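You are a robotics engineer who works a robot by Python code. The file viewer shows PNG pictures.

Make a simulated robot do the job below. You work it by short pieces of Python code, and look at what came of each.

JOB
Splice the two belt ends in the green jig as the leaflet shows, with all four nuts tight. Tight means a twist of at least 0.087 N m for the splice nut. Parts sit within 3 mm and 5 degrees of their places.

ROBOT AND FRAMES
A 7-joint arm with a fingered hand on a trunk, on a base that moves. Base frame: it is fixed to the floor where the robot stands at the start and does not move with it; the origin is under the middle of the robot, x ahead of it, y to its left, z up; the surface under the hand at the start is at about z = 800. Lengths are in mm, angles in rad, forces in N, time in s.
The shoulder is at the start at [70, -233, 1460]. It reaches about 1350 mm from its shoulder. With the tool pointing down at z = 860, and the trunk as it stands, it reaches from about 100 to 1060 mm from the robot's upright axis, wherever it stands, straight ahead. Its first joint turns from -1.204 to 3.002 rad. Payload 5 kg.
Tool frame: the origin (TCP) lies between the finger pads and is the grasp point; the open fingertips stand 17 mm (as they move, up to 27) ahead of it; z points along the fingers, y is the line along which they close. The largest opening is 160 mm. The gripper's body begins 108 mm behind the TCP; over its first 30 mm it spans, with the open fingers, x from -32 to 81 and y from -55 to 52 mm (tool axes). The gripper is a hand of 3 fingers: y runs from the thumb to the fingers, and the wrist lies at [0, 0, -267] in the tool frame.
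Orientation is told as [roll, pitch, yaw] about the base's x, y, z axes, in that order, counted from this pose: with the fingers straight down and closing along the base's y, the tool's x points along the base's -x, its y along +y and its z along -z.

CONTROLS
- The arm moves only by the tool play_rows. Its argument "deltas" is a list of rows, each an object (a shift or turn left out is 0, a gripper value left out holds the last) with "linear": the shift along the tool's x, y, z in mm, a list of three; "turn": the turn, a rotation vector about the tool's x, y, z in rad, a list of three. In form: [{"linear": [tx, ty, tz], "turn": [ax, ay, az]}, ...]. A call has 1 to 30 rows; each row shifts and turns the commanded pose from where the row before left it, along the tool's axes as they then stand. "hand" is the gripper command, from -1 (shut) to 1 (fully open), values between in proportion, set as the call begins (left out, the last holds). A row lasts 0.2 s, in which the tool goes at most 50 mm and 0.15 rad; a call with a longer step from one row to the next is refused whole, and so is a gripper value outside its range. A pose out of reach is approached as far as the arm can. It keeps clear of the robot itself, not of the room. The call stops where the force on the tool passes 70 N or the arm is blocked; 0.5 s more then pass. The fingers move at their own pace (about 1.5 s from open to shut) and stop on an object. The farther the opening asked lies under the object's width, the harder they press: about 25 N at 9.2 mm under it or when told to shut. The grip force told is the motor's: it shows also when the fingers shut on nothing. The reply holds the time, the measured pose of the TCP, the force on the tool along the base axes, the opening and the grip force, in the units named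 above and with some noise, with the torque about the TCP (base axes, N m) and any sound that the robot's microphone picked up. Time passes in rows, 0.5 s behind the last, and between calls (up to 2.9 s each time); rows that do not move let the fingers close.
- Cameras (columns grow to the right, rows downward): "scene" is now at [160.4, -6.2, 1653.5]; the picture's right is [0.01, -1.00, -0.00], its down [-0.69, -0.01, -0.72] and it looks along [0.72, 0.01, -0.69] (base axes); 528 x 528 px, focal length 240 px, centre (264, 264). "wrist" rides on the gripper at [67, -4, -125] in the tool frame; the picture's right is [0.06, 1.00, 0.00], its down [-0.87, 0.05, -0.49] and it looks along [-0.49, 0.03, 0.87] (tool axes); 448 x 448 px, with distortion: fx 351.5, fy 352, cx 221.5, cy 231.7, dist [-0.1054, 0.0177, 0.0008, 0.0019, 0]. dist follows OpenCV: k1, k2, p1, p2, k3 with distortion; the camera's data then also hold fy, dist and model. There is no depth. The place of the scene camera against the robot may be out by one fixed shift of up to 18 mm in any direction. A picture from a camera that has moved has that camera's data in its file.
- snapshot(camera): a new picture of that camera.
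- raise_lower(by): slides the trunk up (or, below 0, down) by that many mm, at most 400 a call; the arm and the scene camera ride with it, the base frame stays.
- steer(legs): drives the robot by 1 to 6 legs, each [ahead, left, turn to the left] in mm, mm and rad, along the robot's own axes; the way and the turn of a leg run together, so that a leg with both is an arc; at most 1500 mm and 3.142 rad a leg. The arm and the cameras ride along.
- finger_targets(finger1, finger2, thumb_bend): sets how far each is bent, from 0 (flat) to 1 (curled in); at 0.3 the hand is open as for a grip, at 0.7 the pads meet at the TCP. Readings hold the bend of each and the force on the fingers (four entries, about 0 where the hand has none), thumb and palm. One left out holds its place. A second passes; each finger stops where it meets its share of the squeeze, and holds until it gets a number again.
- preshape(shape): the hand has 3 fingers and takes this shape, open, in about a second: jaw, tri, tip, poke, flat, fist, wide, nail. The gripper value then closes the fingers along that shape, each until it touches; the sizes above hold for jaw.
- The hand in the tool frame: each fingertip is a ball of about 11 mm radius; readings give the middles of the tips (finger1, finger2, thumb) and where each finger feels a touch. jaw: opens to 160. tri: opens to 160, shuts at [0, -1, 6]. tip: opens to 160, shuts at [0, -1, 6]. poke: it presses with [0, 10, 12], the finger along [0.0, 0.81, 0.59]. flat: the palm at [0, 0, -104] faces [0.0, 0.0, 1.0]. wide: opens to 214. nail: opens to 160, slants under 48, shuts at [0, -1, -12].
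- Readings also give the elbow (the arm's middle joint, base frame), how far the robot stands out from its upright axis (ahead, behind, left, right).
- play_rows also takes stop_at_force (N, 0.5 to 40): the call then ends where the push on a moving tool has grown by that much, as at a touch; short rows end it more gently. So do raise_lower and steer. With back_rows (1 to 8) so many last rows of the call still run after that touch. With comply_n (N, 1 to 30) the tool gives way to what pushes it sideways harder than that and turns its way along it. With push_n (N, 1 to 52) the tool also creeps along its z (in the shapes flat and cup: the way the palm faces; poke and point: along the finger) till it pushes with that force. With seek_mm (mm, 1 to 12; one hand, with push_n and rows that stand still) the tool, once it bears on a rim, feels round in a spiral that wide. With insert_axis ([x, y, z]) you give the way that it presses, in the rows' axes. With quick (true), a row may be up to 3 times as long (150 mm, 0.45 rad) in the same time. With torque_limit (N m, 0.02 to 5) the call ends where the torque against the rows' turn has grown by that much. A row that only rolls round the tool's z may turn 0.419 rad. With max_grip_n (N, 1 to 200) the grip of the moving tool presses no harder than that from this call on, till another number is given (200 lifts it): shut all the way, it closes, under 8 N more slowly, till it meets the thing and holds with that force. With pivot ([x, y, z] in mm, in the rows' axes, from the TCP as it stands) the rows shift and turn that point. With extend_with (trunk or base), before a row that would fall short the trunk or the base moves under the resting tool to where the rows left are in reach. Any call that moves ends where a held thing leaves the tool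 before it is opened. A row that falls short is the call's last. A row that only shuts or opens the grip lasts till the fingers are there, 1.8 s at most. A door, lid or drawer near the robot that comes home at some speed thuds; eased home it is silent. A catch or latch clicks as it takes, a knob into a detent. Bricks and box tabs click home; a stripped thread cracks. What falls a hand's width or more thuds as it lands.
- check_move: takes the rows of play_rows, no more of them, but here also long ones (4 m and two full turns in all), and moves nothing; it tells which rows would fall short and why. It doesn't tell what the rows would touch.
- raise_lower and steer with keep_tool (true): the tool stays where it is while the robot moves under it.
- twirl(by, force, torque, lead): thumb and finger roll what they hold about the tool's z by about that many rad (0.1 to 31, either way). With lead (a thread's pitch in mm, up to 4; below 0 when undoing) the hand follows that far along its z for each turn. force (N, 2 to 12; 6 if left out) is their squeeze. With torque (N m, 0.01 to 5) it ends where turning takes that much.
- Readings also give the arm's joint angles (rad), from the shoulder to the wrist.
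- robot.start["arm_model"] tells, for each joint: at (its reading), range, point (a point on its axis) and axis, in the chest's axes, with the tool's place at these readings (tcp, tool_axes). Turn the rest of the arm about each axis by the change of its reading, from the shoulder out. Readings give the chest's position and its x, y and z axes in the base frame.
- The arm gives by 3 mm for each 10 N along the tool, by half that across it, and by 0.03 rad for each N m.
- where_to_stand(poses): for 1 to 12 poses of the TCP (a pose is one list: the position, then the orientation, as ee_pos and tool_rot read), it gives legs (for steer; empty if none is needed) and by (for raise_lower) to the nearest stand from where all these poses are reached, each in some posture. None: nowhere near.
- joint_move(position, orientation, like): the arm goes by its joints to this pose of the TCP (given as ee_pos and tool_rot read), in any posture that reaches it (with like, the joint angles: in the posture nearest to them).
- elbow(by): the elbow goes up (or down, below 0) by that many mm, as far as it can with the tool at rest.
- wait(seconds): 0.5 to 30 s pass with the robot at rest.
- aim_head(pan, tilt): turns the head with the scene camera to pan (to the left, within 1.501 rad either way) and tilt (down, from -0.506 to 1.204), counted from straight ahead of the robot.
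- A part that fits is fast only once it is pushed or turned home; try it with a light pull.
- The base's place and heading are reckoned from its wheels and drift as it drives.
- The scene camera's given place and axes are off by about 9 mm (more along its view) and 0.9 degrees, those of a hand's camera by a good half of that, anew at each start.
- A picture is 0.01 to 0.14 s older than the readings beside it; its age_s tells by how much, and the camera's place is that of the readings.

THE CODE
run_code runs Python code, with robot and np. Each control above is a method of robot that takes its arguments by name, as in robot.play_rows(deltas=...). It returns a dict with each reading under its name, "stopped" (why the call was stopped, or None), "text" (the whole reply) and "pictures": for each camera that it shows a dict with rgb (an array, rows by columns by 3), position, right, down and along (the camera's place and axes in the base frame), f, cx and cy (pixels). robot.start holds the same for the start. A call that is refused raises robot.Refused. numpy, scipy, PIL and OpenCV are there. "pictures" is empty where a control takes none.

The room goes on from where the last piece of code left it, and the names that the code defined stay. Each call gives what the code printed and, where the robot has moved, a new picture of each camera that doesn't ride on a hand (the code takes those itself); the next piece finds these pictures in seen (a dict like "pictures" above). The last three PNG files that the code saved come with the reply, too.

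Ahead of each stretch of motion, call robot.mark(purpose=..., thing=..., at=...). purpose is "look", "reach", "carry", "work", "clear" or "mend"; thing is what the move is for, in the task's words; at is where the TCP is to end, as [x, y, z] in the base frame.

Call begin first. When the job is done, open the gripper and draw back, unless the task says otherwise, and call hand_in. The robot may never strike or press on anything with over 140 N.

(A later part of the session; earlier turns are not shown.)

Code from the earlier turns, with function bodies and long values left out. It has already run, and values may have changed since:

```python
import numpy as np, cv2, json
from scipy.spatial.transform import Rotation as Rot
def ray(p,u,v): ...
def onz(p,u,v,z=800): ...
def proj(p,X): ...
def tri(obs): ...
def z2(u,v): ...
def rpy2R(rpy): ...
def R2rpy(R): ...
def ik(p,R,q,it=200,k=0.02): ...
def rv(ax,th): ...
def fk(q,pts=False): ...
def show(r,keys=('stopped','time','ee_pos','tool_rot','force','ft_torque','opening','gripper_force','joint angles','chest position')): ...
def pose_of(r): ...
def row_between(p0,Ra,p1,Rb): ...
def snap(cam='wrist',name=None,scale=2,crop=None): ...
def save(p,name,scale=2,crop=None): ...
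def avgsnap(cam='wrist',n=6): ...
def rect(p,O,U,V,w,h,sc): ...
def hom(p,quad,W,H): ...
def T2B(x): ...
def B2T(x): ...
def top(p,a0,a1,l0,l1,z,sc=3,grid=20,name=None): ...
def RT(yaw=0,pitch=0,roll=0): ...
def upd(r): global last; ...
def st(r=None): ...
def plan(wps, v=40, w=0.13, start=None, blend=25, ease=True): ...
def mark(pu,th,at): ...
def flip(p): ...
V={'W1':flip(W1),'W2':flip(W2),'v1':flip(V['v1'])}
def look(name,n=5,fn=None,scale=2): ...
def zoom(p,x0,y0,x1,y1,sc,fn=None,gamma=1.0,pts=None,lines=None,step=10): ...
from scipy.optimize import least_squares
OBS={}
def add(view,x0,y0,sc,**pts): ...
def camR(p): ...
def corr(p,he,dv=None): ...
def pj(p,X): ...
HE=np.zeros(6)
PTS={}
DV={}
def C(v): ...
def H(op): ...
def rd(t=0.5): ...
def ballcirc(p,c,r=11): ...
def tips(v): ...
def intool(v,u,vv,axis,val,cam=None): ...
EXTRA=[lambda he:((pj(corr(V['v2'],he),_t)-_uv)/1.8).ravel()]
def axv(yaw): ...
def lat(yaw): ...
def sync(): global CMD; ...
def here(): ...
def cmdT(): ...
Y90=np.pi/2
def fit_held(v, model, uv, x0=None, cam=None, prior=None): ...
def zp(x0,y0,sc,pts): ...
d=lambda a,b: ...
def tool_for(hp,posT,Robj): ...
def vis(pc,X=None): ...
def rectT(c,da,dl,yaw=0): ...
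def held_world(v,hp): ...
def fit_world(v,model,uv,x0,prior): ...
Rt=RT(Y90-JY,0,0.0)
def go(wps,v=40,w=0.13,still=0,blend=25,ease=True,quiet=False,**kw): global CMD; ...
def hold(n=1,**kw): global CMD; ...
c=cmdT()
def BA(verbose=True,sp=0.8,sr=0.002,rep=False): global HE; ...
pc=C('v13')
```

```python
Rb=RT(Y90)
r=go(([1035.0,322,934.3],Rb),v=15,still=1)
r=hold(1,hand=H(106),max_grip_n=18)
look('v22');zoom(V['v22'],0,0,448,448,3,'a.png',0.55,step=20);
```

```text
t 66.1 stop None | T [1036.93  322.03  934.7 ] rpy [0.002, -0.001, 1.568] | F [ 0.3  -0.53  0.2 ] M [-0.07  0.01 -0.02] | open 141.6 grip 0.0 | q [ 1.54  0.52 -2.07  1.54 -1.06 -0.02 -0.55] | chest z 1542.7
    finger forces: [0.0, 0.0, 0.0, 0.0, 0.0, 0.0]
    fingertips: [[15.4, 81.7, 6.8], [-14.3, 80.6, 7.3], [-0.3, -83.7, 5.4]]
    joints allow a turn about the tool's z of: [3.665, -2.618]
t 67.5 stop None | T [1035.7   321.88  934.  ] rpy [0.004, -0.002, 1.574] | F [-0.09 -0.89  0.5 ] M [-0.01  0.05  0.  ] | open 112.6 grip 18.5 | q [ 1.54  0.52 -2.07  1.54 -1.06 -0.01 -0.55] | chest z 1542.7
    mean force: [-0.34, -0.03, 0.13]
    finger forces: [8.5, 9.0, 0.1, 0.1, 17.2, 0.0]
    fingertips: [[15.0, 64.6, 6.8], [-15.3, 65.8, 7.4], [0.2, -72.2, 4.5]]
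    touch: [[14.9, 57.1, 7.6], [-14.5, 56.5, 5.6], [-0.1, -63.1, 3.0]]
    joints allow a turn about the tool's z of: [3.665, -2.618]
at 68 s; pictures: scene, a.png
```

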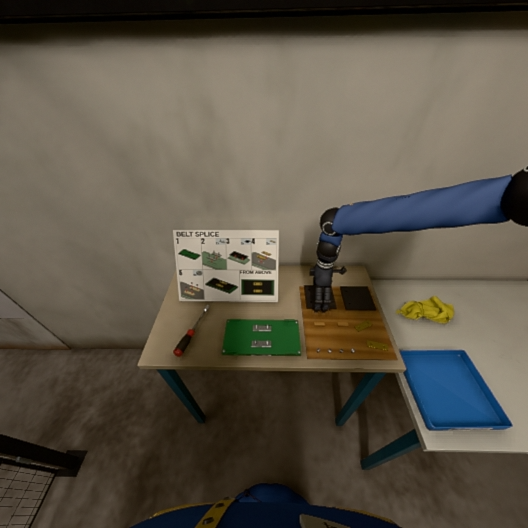

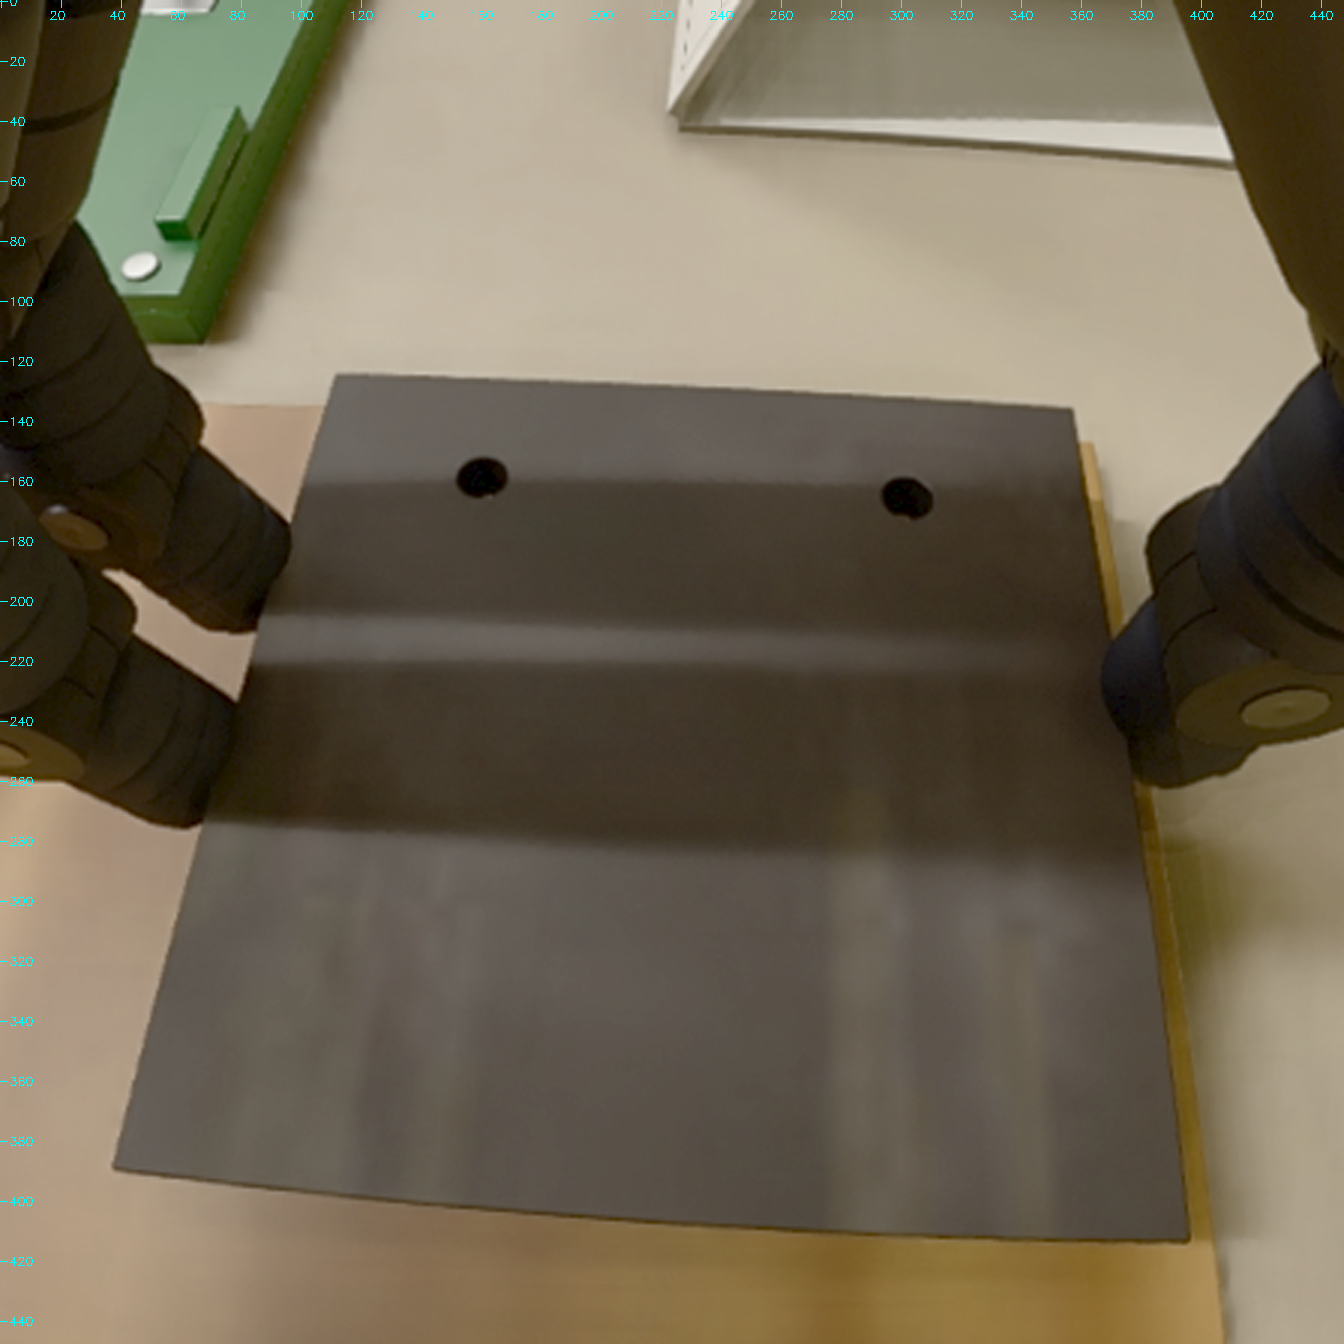

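```python
vs=[v for v in V if 'reading' in V[v] and v!='W2']
CT_p=np.mean([pose_of(V[v]['reading'])[1].T@(V[v]['position']-pose_of(V[v]['reading'])[0]) for v in vs],0)
CT_R=Rot.from_matrix([pose_of(V[v]['reading'])[1].T@camR(V[v]) for v in vs]).mean().as_matrix();print(CT_p)
def toolcam():
    q=dict(V['v22']);q['position']=CT_p;q['right'],q['down'],q['along']=CT_R.T;return corr(q,HE)
def fit_held(model,uv,x0=None,prior=None):
    p=toolcam();model=np.array(model,float);uv=np.array(uv,float);x0=np.zeros(6) if x0 is None else np.array(x0,float)
    def f(x):
        e=(pj(p,Rot.from_rotvec(x[3:]).apply(model)+x[:3])-uv).ravel()/0.3
        return e if prior is None else np.r_[e,(x-x0)/np.array(prior)]
    so=least_squares(f,x0);print('held',so.x[:3],np.round(so.x[3:],4).tolist(),'res',so.fun[:2*len(uv)]*0.3);return so.x
# belt model: origin between the holes on the top face; x away from the spliced edge
BM=[[0,31.9,0],[0,-31.9,0],[-20,59.6,0],[-20,-59.6,0],[97.8,59.6,0],[97.8,-59.6,0]]
hb=fit_held(BM,zp(0,0,3,[(482,477),(907,498),(335,373),(1074,408),(112,1168),(1191,1242)]),[-31,0,3,0,0,0])
mark('carry','belt end',[859,496,932])
tp=B2T(T2B([862.1,527.6,0])-Rb@hb[:3]);tp[2]=0;print(tp)
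c=cmdT()
r=go([([c[0],c[1],975],Rb),(tp+[15,-25,982],Rb),(tp+[0,0,972],Rb),(tp+[0,0,957],Rb)],v=30,blend=15,still=1)
look('v23');pc=corr(V['v23'],HE);zoom(V['v23'],0,0,448,448,3,'a.png',0.55,pts=vis(pc),step=20);
```

```text
[  66.05   -3.66 -124.08]
held [-31.47  -2.39   3.82] [0.0062, 0.0007, 0.0038] res [ 0.24  0.06  0.33 -0.01 -0.12  0.09 -0.16 -0.14 -0.12  0.04 -0.12 -0.05]
[859.71 496.13   0.  ]
t 70.5 stop None | T [860.53 495.72 958.9 ] rpy [0.004, -0.002, 1.574] | F [-0.64  0.29 -2.2 ] M [0.01 0.   0.02] | open 111.4 grip 15.5 | q [ 1.52  0.37 -2.    1.9  -1.16 -0.19 -0.07] | chest z 1539.2
    finger forces: [6.7, 7.1, 0.1, 0.0, 13.8, 0.0]
    fingertips: [[15.8, 65.8, 5.6], [-15.0, 66.5, 7.1], [0.2, -72.2, 4.5]]
    touch: [[15.0, 56.8, 6.6], [-16.0, 56.8, 5.8], [-0.2, -63.0, 4.1]]
    joints allow a turn about the tool's z of: [3.142, -3.142]
at 70 s; pictures: scene, a.png
```

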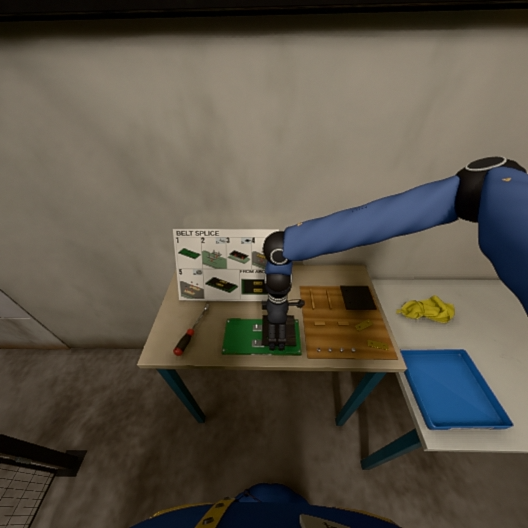

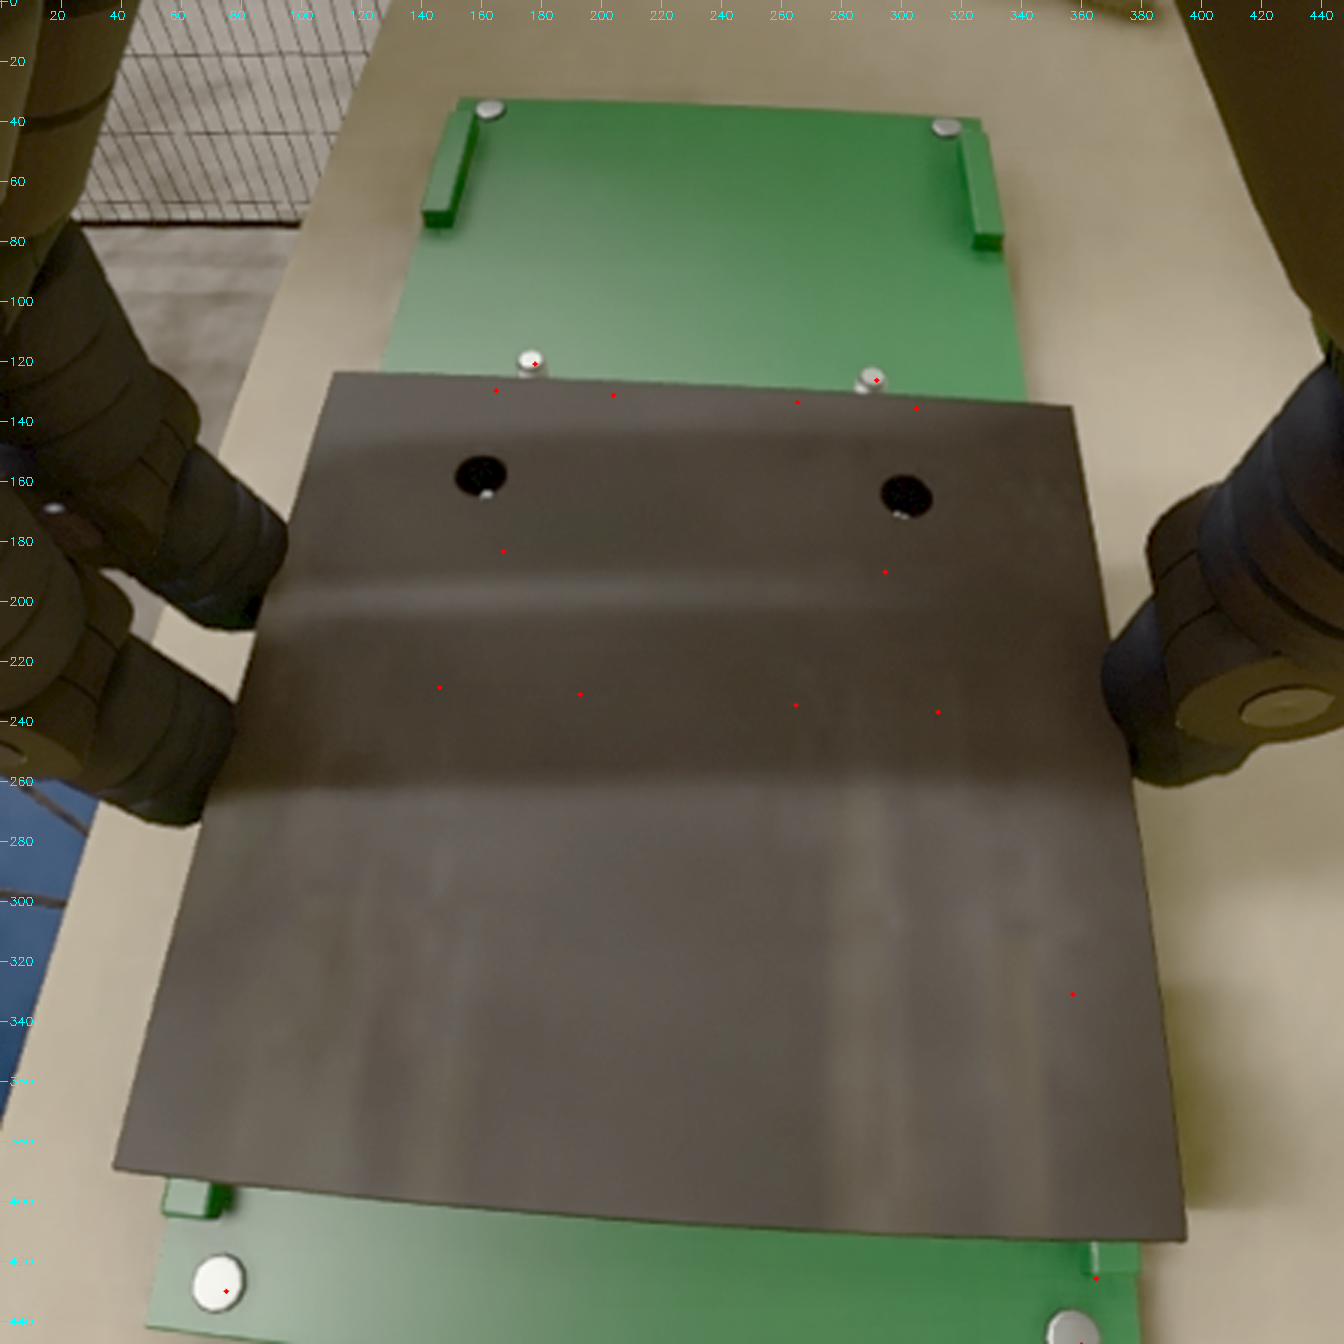

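```python
ZP={k:(915.0,0.2) for k in PTS if k[:2] in('pB','pF')};ZP.update({k:(937.6,0.3) for k in('SBL','SBR','SFL','SFR')})
def BA(verbose=True,sp=0.8,sr=0.002,rep=False):
    global HE
    views=sorted({v for v,n in OBS});names=sorted({n for v,n in OBS if sum((w,n) in OBS for w in views)>1 or n in ZP})
    for n in names:
        if n not in PTS:
            ob=[(corr(V[w],HE,DV.get(w)),*OBS[(w,n)]) for w in views if (w,n) in OBS]
            PTS[n]=onz(*ob[0],ZP[n][0]) if n in ZP else tri(ob)[0]
    x=np.r_[HE,np.concatenate([DV.get(v,np.zeros(6)) for v in views]),np.concatenate([PTS[n] for n in names])]
    idx={v:[i for i,n in enumerate(names) if (v,n) in OBS] for v in views};uv={v:np.array([OBS[(v,names[i])] for i in idx[v]]) for v in views}
    nv=len(views);o=6+6*nv
    def res(v,he,dv,X): return ((pj(corr(V[v],he,dv),X)-uv[v])/0.3).ravel()
    for it in range(10):
        Hh=np.zeros((len(x),len(x)));g=np.zeros(len(x));he=x[:6];X=x[o:].reshape(-1,3)
        pr=np.r_[[3]*3,[.006]*3,np.concatenate([[50,50,5,.01,.01,.1] if v=='W1' else [sp]*3+[sr]*3 for v in views])]
        Hh[np.arange(o),np.arange(o)]+=1/pr**2;g[:o]+=x[:o]/pr**2
        for i,n in enumerate(names):
            if n in ZP: j=o+3*i+2;Hh[j,j]+=1/ZP[n][1]**2;g[j]+=(x[j]-ZP[n][0])/ZP[n][1]**2
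        eps=np.array([1e-2]*3+[1e-5]*3)
        for gg in EXTRA:
            e=gg(he);J=np.stack([(gg(he+eps[j]*np.eye(6)[j])-e)/eps[j] for j in range(6)],1);Hh[:6,:6]+=J.T@J;g[:6]+=J.T@e
        for k,v in enumerate(views):
            if not idx[v]:continue
            dv=x[6+6*k:12+6*k];Xi=X[idx[v]];e=res(v,he,dv,Xi);J=np.zeros((len(e),len(x)))
            for j in range(6):
                J[:,j]=(res(v,he+eps[j]*np.eye(6)[j],dv,Xi)-e)/eps[j];J[:,6+6*k+j]=(res(v,he,dv+eps[j]*np.eye(6)[j],Xi)-e)/eps[j]
            for j in range(3):
                dj=(res(v,he,dv,Xi+0.01*np.eye(3)[j])-e)/0.01;J[np.arange(len(e)),o+3*np.repeat(idx[v],2)+j]=dj
            wgt=1/(1+(e/(3 if it>2 else 30))**2);Hh+=J.T@(J*wgt[:,None]);g+=J.T@(e*wgt)
        x=x-np.linalg.solve(Hh+1e-6*np.eye(len(x)),g)
    HE=x[:6].copy()
    for i,n in enumerate(names): PTS[n]=x[o+3*i:o+3*i+3].copy()
    for k,v in enumerate(views):
        DV[v]=x[6+6*k:12+6*k].copy()
        if not idx[v]:continue
        e=res(v,HE,DV[v],x[o:].reshape(-1,3)[idx[v]]).reshape(-1,2)*0.3
        bad=[(names[i],np.round(ee,1).tolist()) for i,ee in zip(idx[v],e) if np.abs(ee).max()>0.9]
        if rep is True or bad or (rep and v in rep): print(v,'dv',B2T(DV[v][:3]),np.round(B2T(DV[v][3:])*1000,1),bad)
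    print('HE',HE[:3],HE[3:]*1000)
    print('; '.join('%s %s'%(n,B2T(PTS[n])) for n in names if verbose is True or (verbose and any(n.startswith(k) for k in verbose))))
def toolpose(v):
    # tool pose as seen by the fitted camera
    c=C(v);t=toolcam();Rc=np.array([c['right'],c['down'],c['along']]).T;Rk=np.array([t['right'],t['down'],t['along']]).T
    R=Rc@Rk.T;return c['position']-R@t['position'],R
def held_pts(v,h,model):
    P0,R=toolpose(v);return np.array([B2T(P0+R@(Rot.from_rotvec(h[3:]).apply(m)+h[:3])) for m in np.array(model,float)])
OBS.pop(('v21','eB2'),None)
add('v23',0,0,3,SFL=(530,359),SBL=(872,376),sFL=(489,109),sBL=(946,127),sF=(218,1282),jFL=(458,97),jBL=(981,118),eB1=(1090,1272))
BA(verbose=('S','s','e'),rep=('v23',))
hb=fit_held(BM,zp(0,0,3,[(481,475),(906,496),(333,371),(1073,406),(112,1167),(1188,1242)]),[-31,0,3,0,0,0])
print(held_pts('v23',hb,BM),B2T(toolpose('v23')[0]),cmdT())
```

```text
v12 dv [ 0.04  0.27 -0.21] [ 0.4  1.1 -0.8] [('SBR', [0.1, 1.8])]
v19 dv [ 1.   -0.18  0.66] [ 0.1 -0.6  0.2] [('pFBR', [1.1, 0.0])]
v20 dv [-0.45 -0.25  0.7 ] [-1.3  0.6  0.3] [('eB1', [1.1, -0.0])]
v23 dv [ 0.71 -0.69 -0.16] [-0.  -0.8  0.4] []
v3 dv [ 0.42  0.63 -0.66] [-0.5 -0.2 -0.8] [('k2BR', [1.2, 0.0])]
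HE [1.66 0.84 0.71] [-5.28  4.19  2.79]
SBL [894.18 569.64 937.51]; SBR [893.89 526.83 937.79]; SFL [830.45 569.52 937.65]; SFR [830.28 527.55 937.53]; eB1 [924.37 424.55 919.36]; s1Bt [929.64 297.49 933.3 ]; s1Ft [887.8  291.66 934.03]; s2Bt [893.26 232.14 933.82]; s2Ft [853.62 219.62 933.09]; sB [922.65 416.   915.96]; sBL [921.74 683.45 914.43]; sF [803.08 415.47 916.26]; sFL [801.05 682.29 914.84]
held [-31.    -2.27   2.08] [0.0063, -0.0061, 0.0052] res [ 0.07  0.19  0.35  0.12 -0.02  0.04  0.05 -0.19 -0.2   0.1  -0.16 -0.23]
[[831.1  526.64 956.78]
 [894.9  526.59 957.01]
 [803.41 546.65 956.84]
 [922.61 546.57 957.28]
 [803.34 428.86 955.87]
 [922.54 428.78 956.3 ]] [860.87 495.6  958.91] [859.71 496.13 957.  ]
at 70 s; pictures: none, as the robot has not moved
```

```python
c=cmdT()+[-0.9,0.8,0]
r=go([([c[0],c[1],952],Rb),([c[0],c[1],928],Rb)],v=3,blend=1,ease=False,stop_at_force=4)
look('v24');pc=corr(V['v24'],HE);zoom(V['v24'],0,0,448,448,3,'a.png',0.55,pts=vis(pc),step=20);
```

```text
t 73.2 stop stopped in row 10: the force on the tool changed by as much as was asked; the commanded pose now lies on the row's line, as far along as the tool got | T [859.3  497.29 931.4 ] rpy [0.004, -0.002, 1.574] | F [-0.75 -0.28 -0.8 ] M [ 0.02  0.01 -0.01] | open 111.2 grip 14.3 | q [ 1.48  0.36 -2.01  1.87 -1.14 -0.22 -0.09] | chest z 1539.2
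    finger forces: [7.8, 7.2, 0.1, 0.0, 15.3, 0.0]
    fingertips: [[15.8, 65.8, 5.6], [-15.0, 66.5, 7.1], [0.2, -71.0, 4.5]]
    touch: [[15.1, 57.7, 6.2], [-14.5, 56.9, 5.7], [-0.3, -63.0, 3.9]]
    joints allow a turn about the tool's z of: [3.142, -2.967]
    stopped in row 10: the force on the tool changed by as much as was asked; the commanded pose now lies on the row's line, as far along as the tool got
at 73 s; pictures: scene, a.png
```

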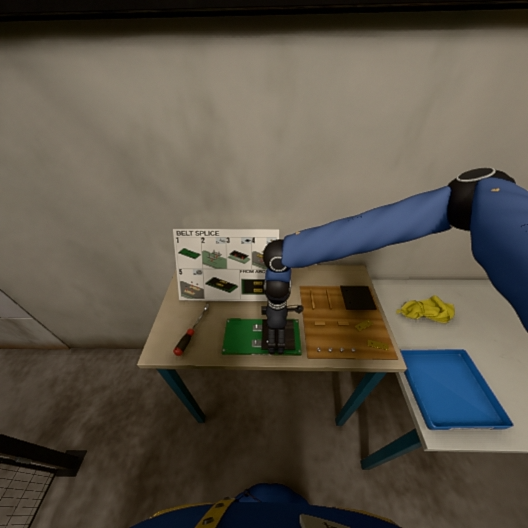

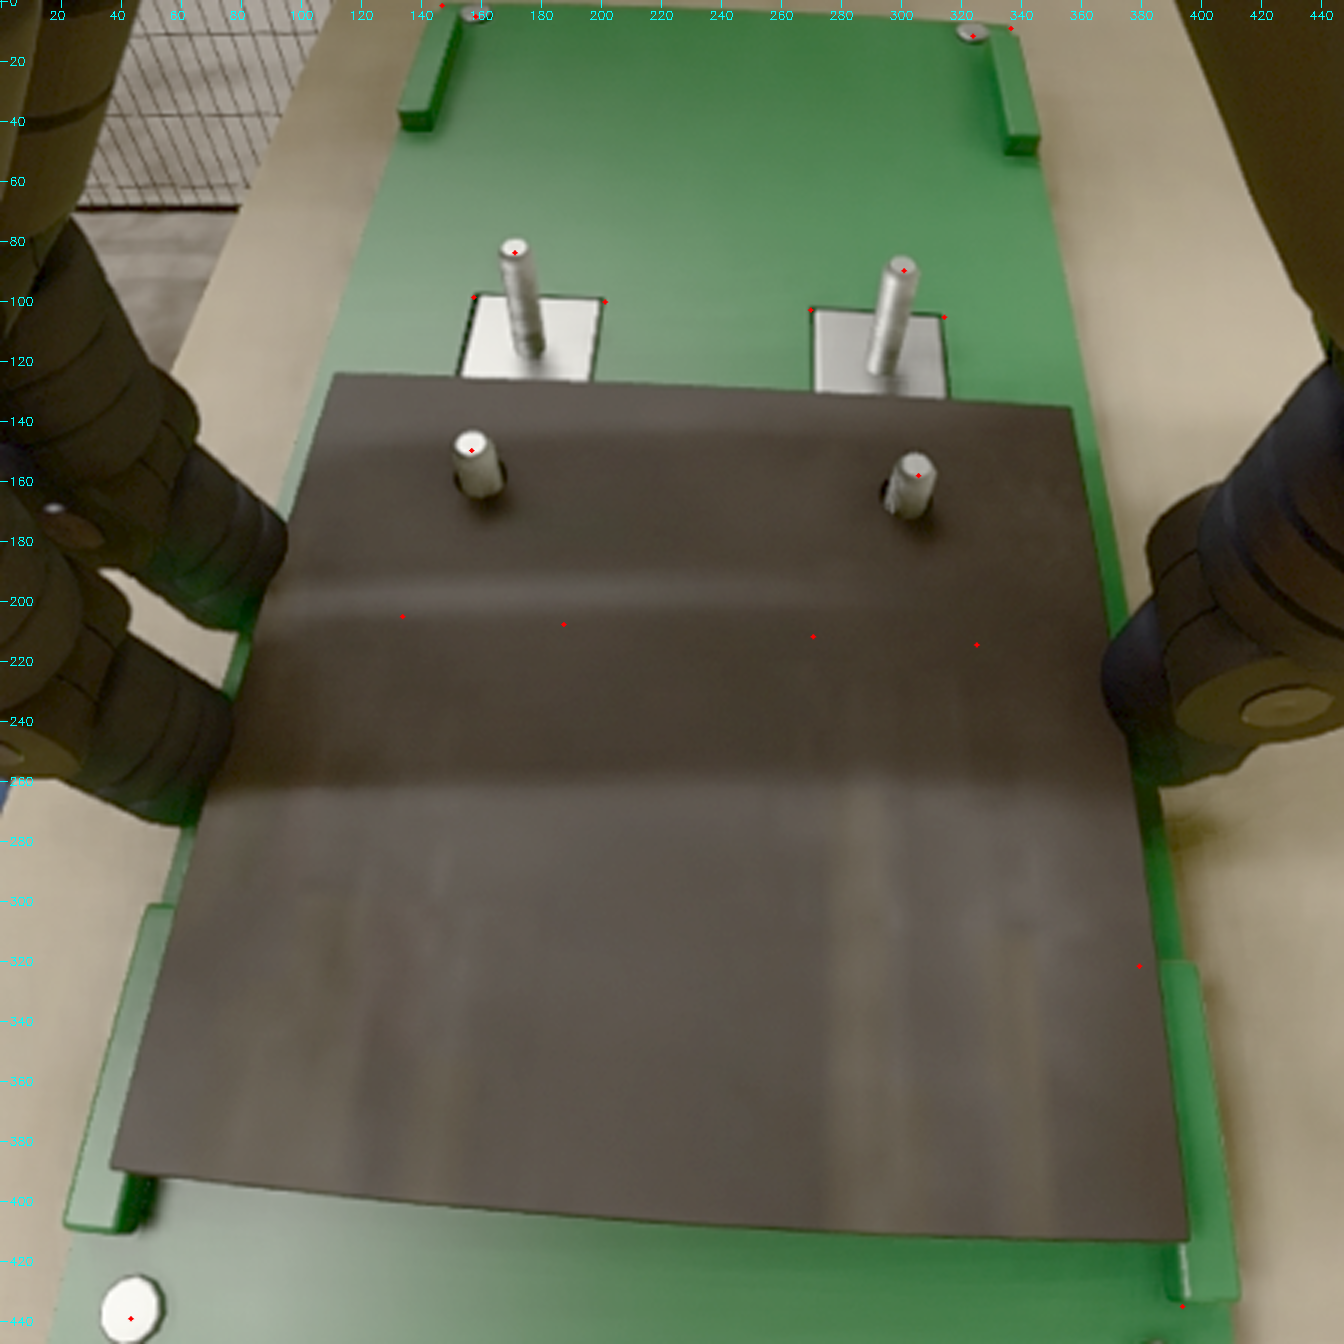

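```python
add('v24',0,0,3,SFL=(514,246),SBL=(902,265),SFR=(471,443),SBR=(918,465),sF=(132,1309),sBL=(972,32),pFFL=(474,293),pFBL=(605,298),pBFL=(811,307),pBBL=(945,314))
mark('clear','belt end',[859,497,990])
r=hold(1,hand=H(138))
look('v25');pc=corr(V['v25'],HE);zoom(V['v25'],0,0,448,448,3,'a.png',0.55,step=20);
```

```text
t 74.6 stop None | T [858.82 497.43 930.7 ] rpy [0.004, -0.002, 1.574] | F [ 0.64 -0.29  1.3 ] M [ 0.    0.   -0.02] | open 137.3 grip 0.0 | q [ 1.48  0.36 -2.01  1.87 -1.14 -0.22 -0.09] | chest z 1539.2
    mean force: [0.24, -0.08, -0.32]
    finger forces: [0.0, 0.0, 0.0, 0.1, 0.1, 0.0]
    fingertips: [[15.0, 79.7, 6.1], [-16.0, 78.9, 6.8], [-0.5, -81.1, 5.0]]
    joints allow a turn about the tool's z of: [3.142, -2.967]
at 75 s; pictures: scene, a.png
```

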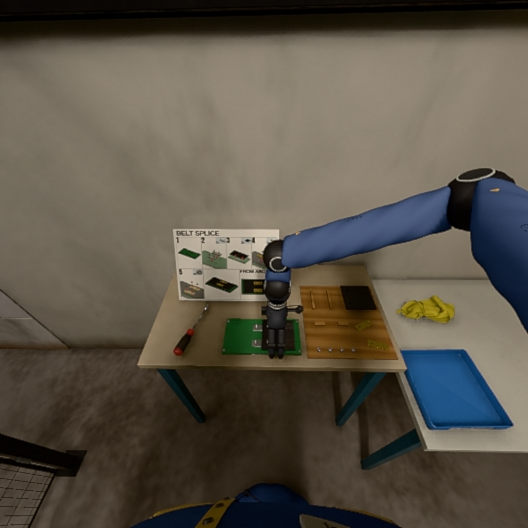

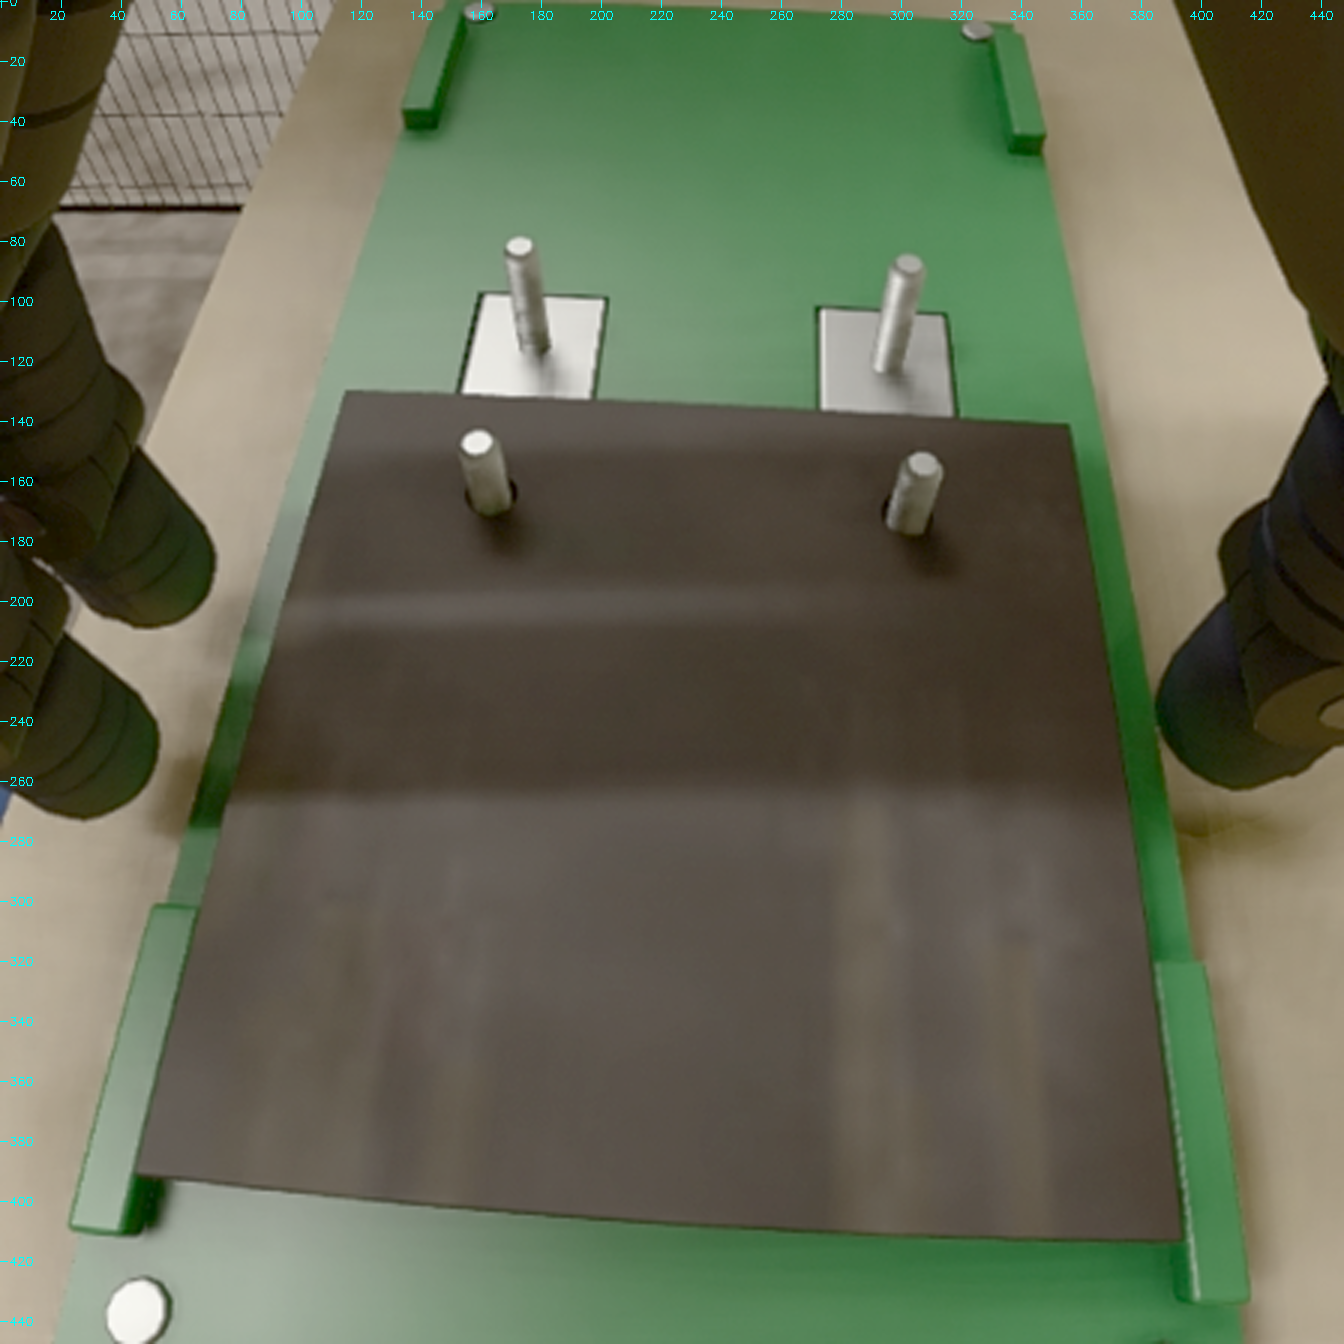

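```python
add('v25',0,0,3,SFL=(519,245),SBL=(908,264),SFR=(477,442),SBR=(923,464),sF=(138,1311),sBL=(977,31),pFFL=(479,291),pFBL=(609,297),pBFL=(815,305),pBBL=(949,313))
BA(verbose=('S',))
w=fit_world('v25',BM[2:],zp(0,0,3,[(345,390),(1069,424),(135,1173),(1182,1241)]),[862,527,924,0,0,1.57],[5,5,5,.1,.1,.1])
Rm=RT(-Y90)
mark('reach','belt end',[1036.4,168,934.3])
c=cmdT()
r=go([([c[0],c[1],985],Rb),([930,330,1005],RT(0)),([1036.4,168,995],Rm),([1036.4,168,975],Rm)],v=35,w=0.145,blend=15,still=1,hand=H(142))
look('v26');pc=corr(V['v26'],HE);zoom(V['v26'],0,0,448,448,3,'a.png',0.55,pts=vis(pc),step=20);
```

```text
v16 dv [-0.85  0.32  0.04] [-0.5  0.6 -0.3] [('SBR', [0.1, -1.5])]
v19 dv [0.96 0.07 0.88] [-1.1 -1.2  0.6] [('SBR', [-0.0, -0.9]), ('pFBR', [1.2, 0.1])]
v20 dv [-0.4  -0.11  0.79] [-1.7  0.7  0.5] [('eB1', [1.1, -0.0])]
v3 dv [ 0.43  0.68 -0.67] [-0.4 -0.2 -0.7] [('k2BR', [1.2, 0.0])]
HE [1.6  1.01 0.88] [-4.81  4.11  2.78]
SBL [894.02 569.68 937.43]; SBR [893.76 527.16 937.99]; SFL [830.35 569.42 937.86]; SFR [830.2  527.6  937.61]
world [862.08 528.35 924.77] [0.0002, -0.0058, 1.5733] res [-0.23  0.08  0.2   0.1   0.01 -0.08  0.01 -0.05]
t 80.5 stop None | T [1036.62  169.54  972.9 ] rpy [0.0, -0.001, -1.567] | F [0.56 0.21 0.  ] M [0.01 0.   0.03] | open 140.3 grip 0.1 | q [ 1.41  0.79 -1.74  1.54 -1.28 -0.11  2.32] | chest z 1537.9
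    finger forces: [0.0, 0.0, 0.0, 0.1, 0.0, 0.1]
    fingertips: [[15.1, 82.2, 6.3], [-15.4, 81.3, 6.4], [0.7, -83.1, 5.5]]
    joints allow a turn about the tool's z of: [0.698, -5.585]
at 80 s; pictures: scene, a.png
```

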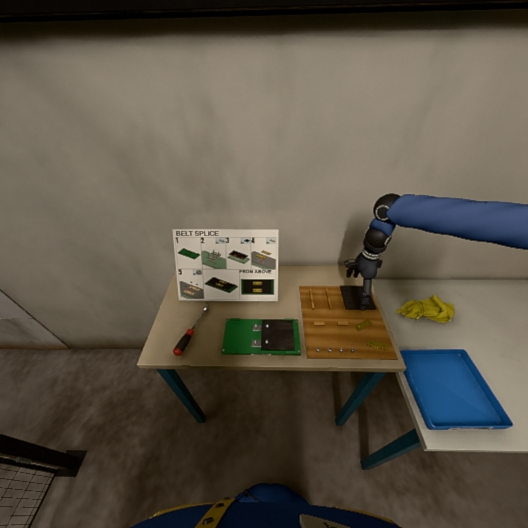

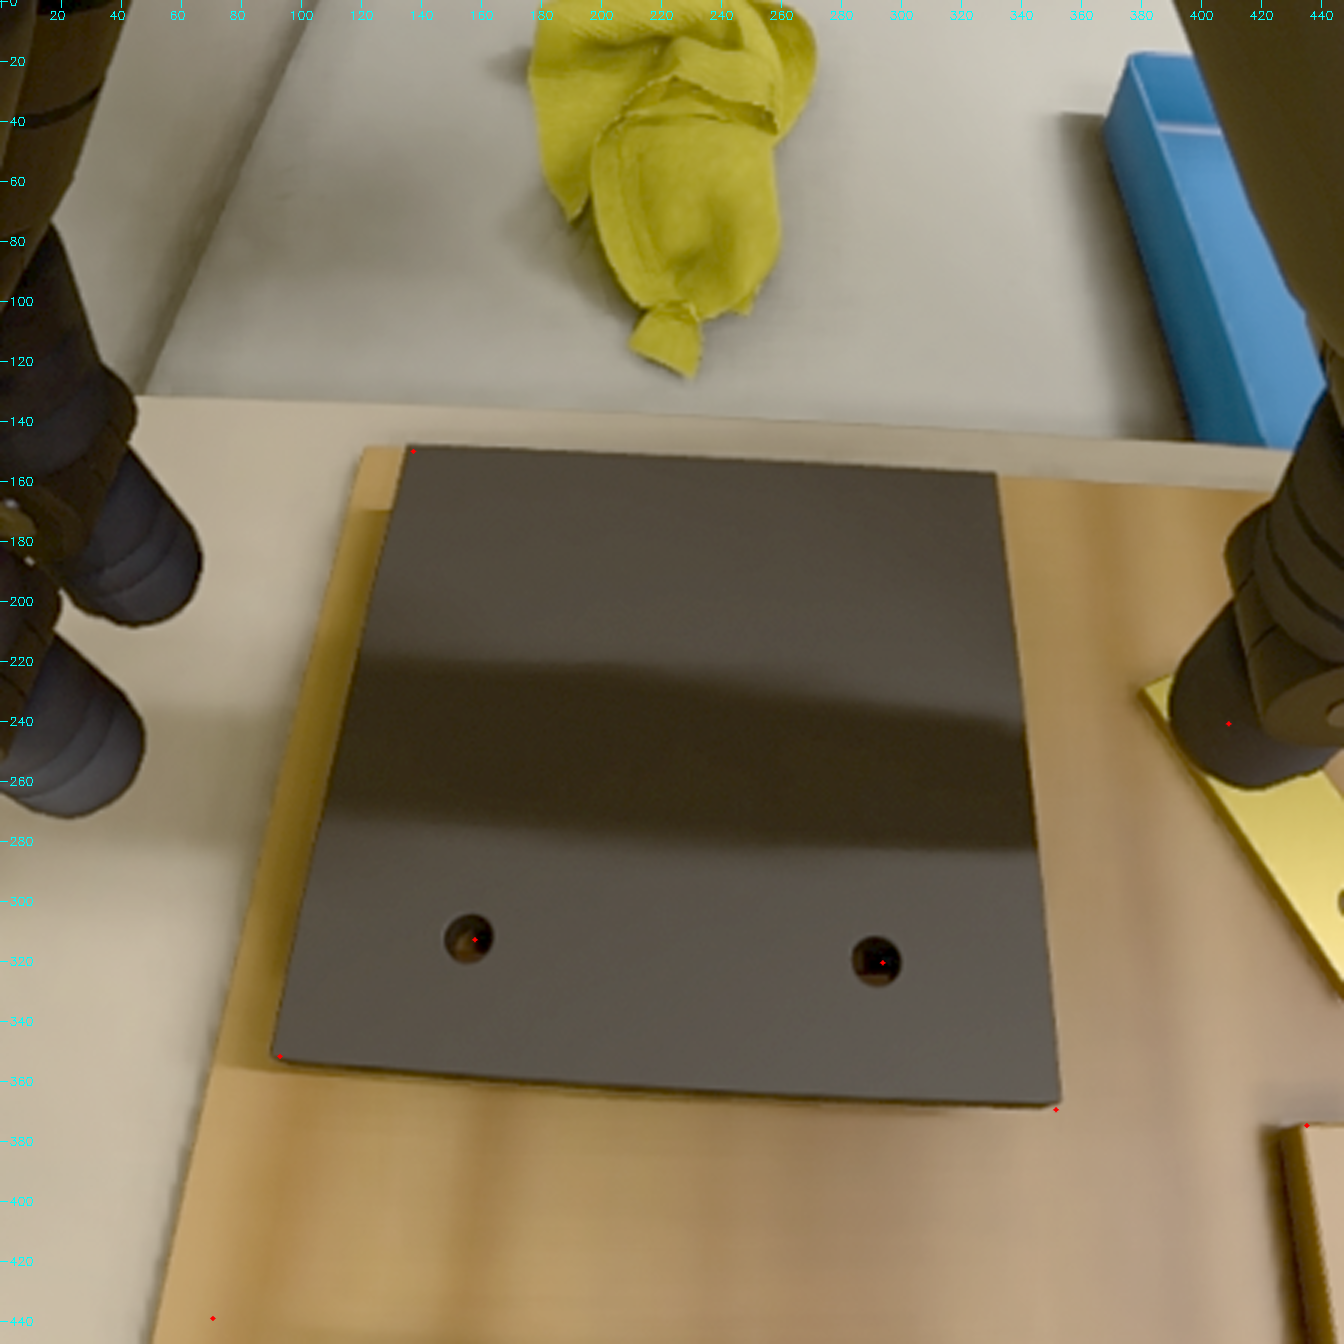

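```python
add('v26',0,0,3,b2h1=(469,938),b2h2=(877,961),b2BL=(270,1055),b2FL=(1062,1100),b2BR=(406,443),k2BR=(1303,1125))
r=go(([1036.8,168,934.3],Rm),v=15)
r=hold(1,hand=H(106),max_grip_n=18)
look('v27',n=3);zoom(V['v27'],0,0,448,448,3,'a.png',0.55,step=20)
mark('carry','belt end',[860,601,932])
c=cmdT()
r=go([([c[0],c[1],985],Rm),([900,330,995],RT(0)),([860,560,990],Rb),([859.7,601,980],Rb),([859.7,601,960],Rb)],v=32,w=0.125,blend=15,still=1)
look('v28');pc=corr(V['v28'],HE);zoom(V['v28'],0,0,448,448,3,'b.png',0.55,pts=vis(pc),step=20);
```

```text
t 82.0 stop None | T [1038.38  169.14  933.8 ] rpy [-0.001, 0.0, -1.567] | F [ 0.95  0.04 -0.1 ] M [-0.03  0.01 -0.05] | open 140.3 grip 0.2 | q [ 1.36  0.77 -1.75  1.49 -1.24 -0.13  2.28] | chest z 1537.9
    finger forces: [0.0, 0.0, 0.1, 0.1, 0.0, 0.0]
    fingertips: [[15.1, 82.2, 6.3], [-15.4, 81.3, 6.4], [0.7, -83.1, 5.5]]
    joints allow a turn about the tool's z of: [0.698, -5.585]
t 83.5 stop None | T [1038.25  169.2   933.3 ] rpy [0.0, 0.0, -1.567] | F [0.56 0.21 0.  ] M [-0.01 -0.07 -0.03] | open 113.0 grip 18.2 | q [ 1.36  0.77 -1.75  1.49 -1.24 -0.13  2.29] | chest z 1537.9
    mean force: [0.31, 0.05, -0.07]
    finger forces: [7.8, 8.3, 0.1, 0.0, 16.3, 0.0]
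    fingertips: [[14.8, 66.1, 6.8], [-15.3, 65.8, 6.8], [0.2, -71.0, 5.2]]
    touch: [[14.9, 57.8, 6.7], [-14.7, 57.8, 6.5], [0.3, -62.2, 3.2]]
    joints allow a turn about the tool's z of: [0.698, -5.585]
t 90.5 stop None | T [858.18 602.75 958.1 ] rpy [0.005, 0.002, 1.574] | F [ 0.21  0.29 -1.7 ] M [-0.04  0.02 -0.01] | open 113.0 grip 18.3 | q [ 1.49  0.19 -1.96  1.79 -1.2  -0.16  0.02] | chest z 1537.2
    finger forces: [7.8, 8.3, 0.0, 0.0, 16.0, 0.1]
    fingertips: [[14.8, 66.1, 6.8], [-15.3, 65.8, 6.8], [0.2, -71.0, 5.2]]
    touch: [[15.6, 57.7, 7.5], [-14.7, 58.0, 6.1], [-0.9, -61.6, 3.1]]
    joints allow a turn about the tool's z of: [2.967, -3.142]
at 91 s; pictures: scene, a.png, b.png
```

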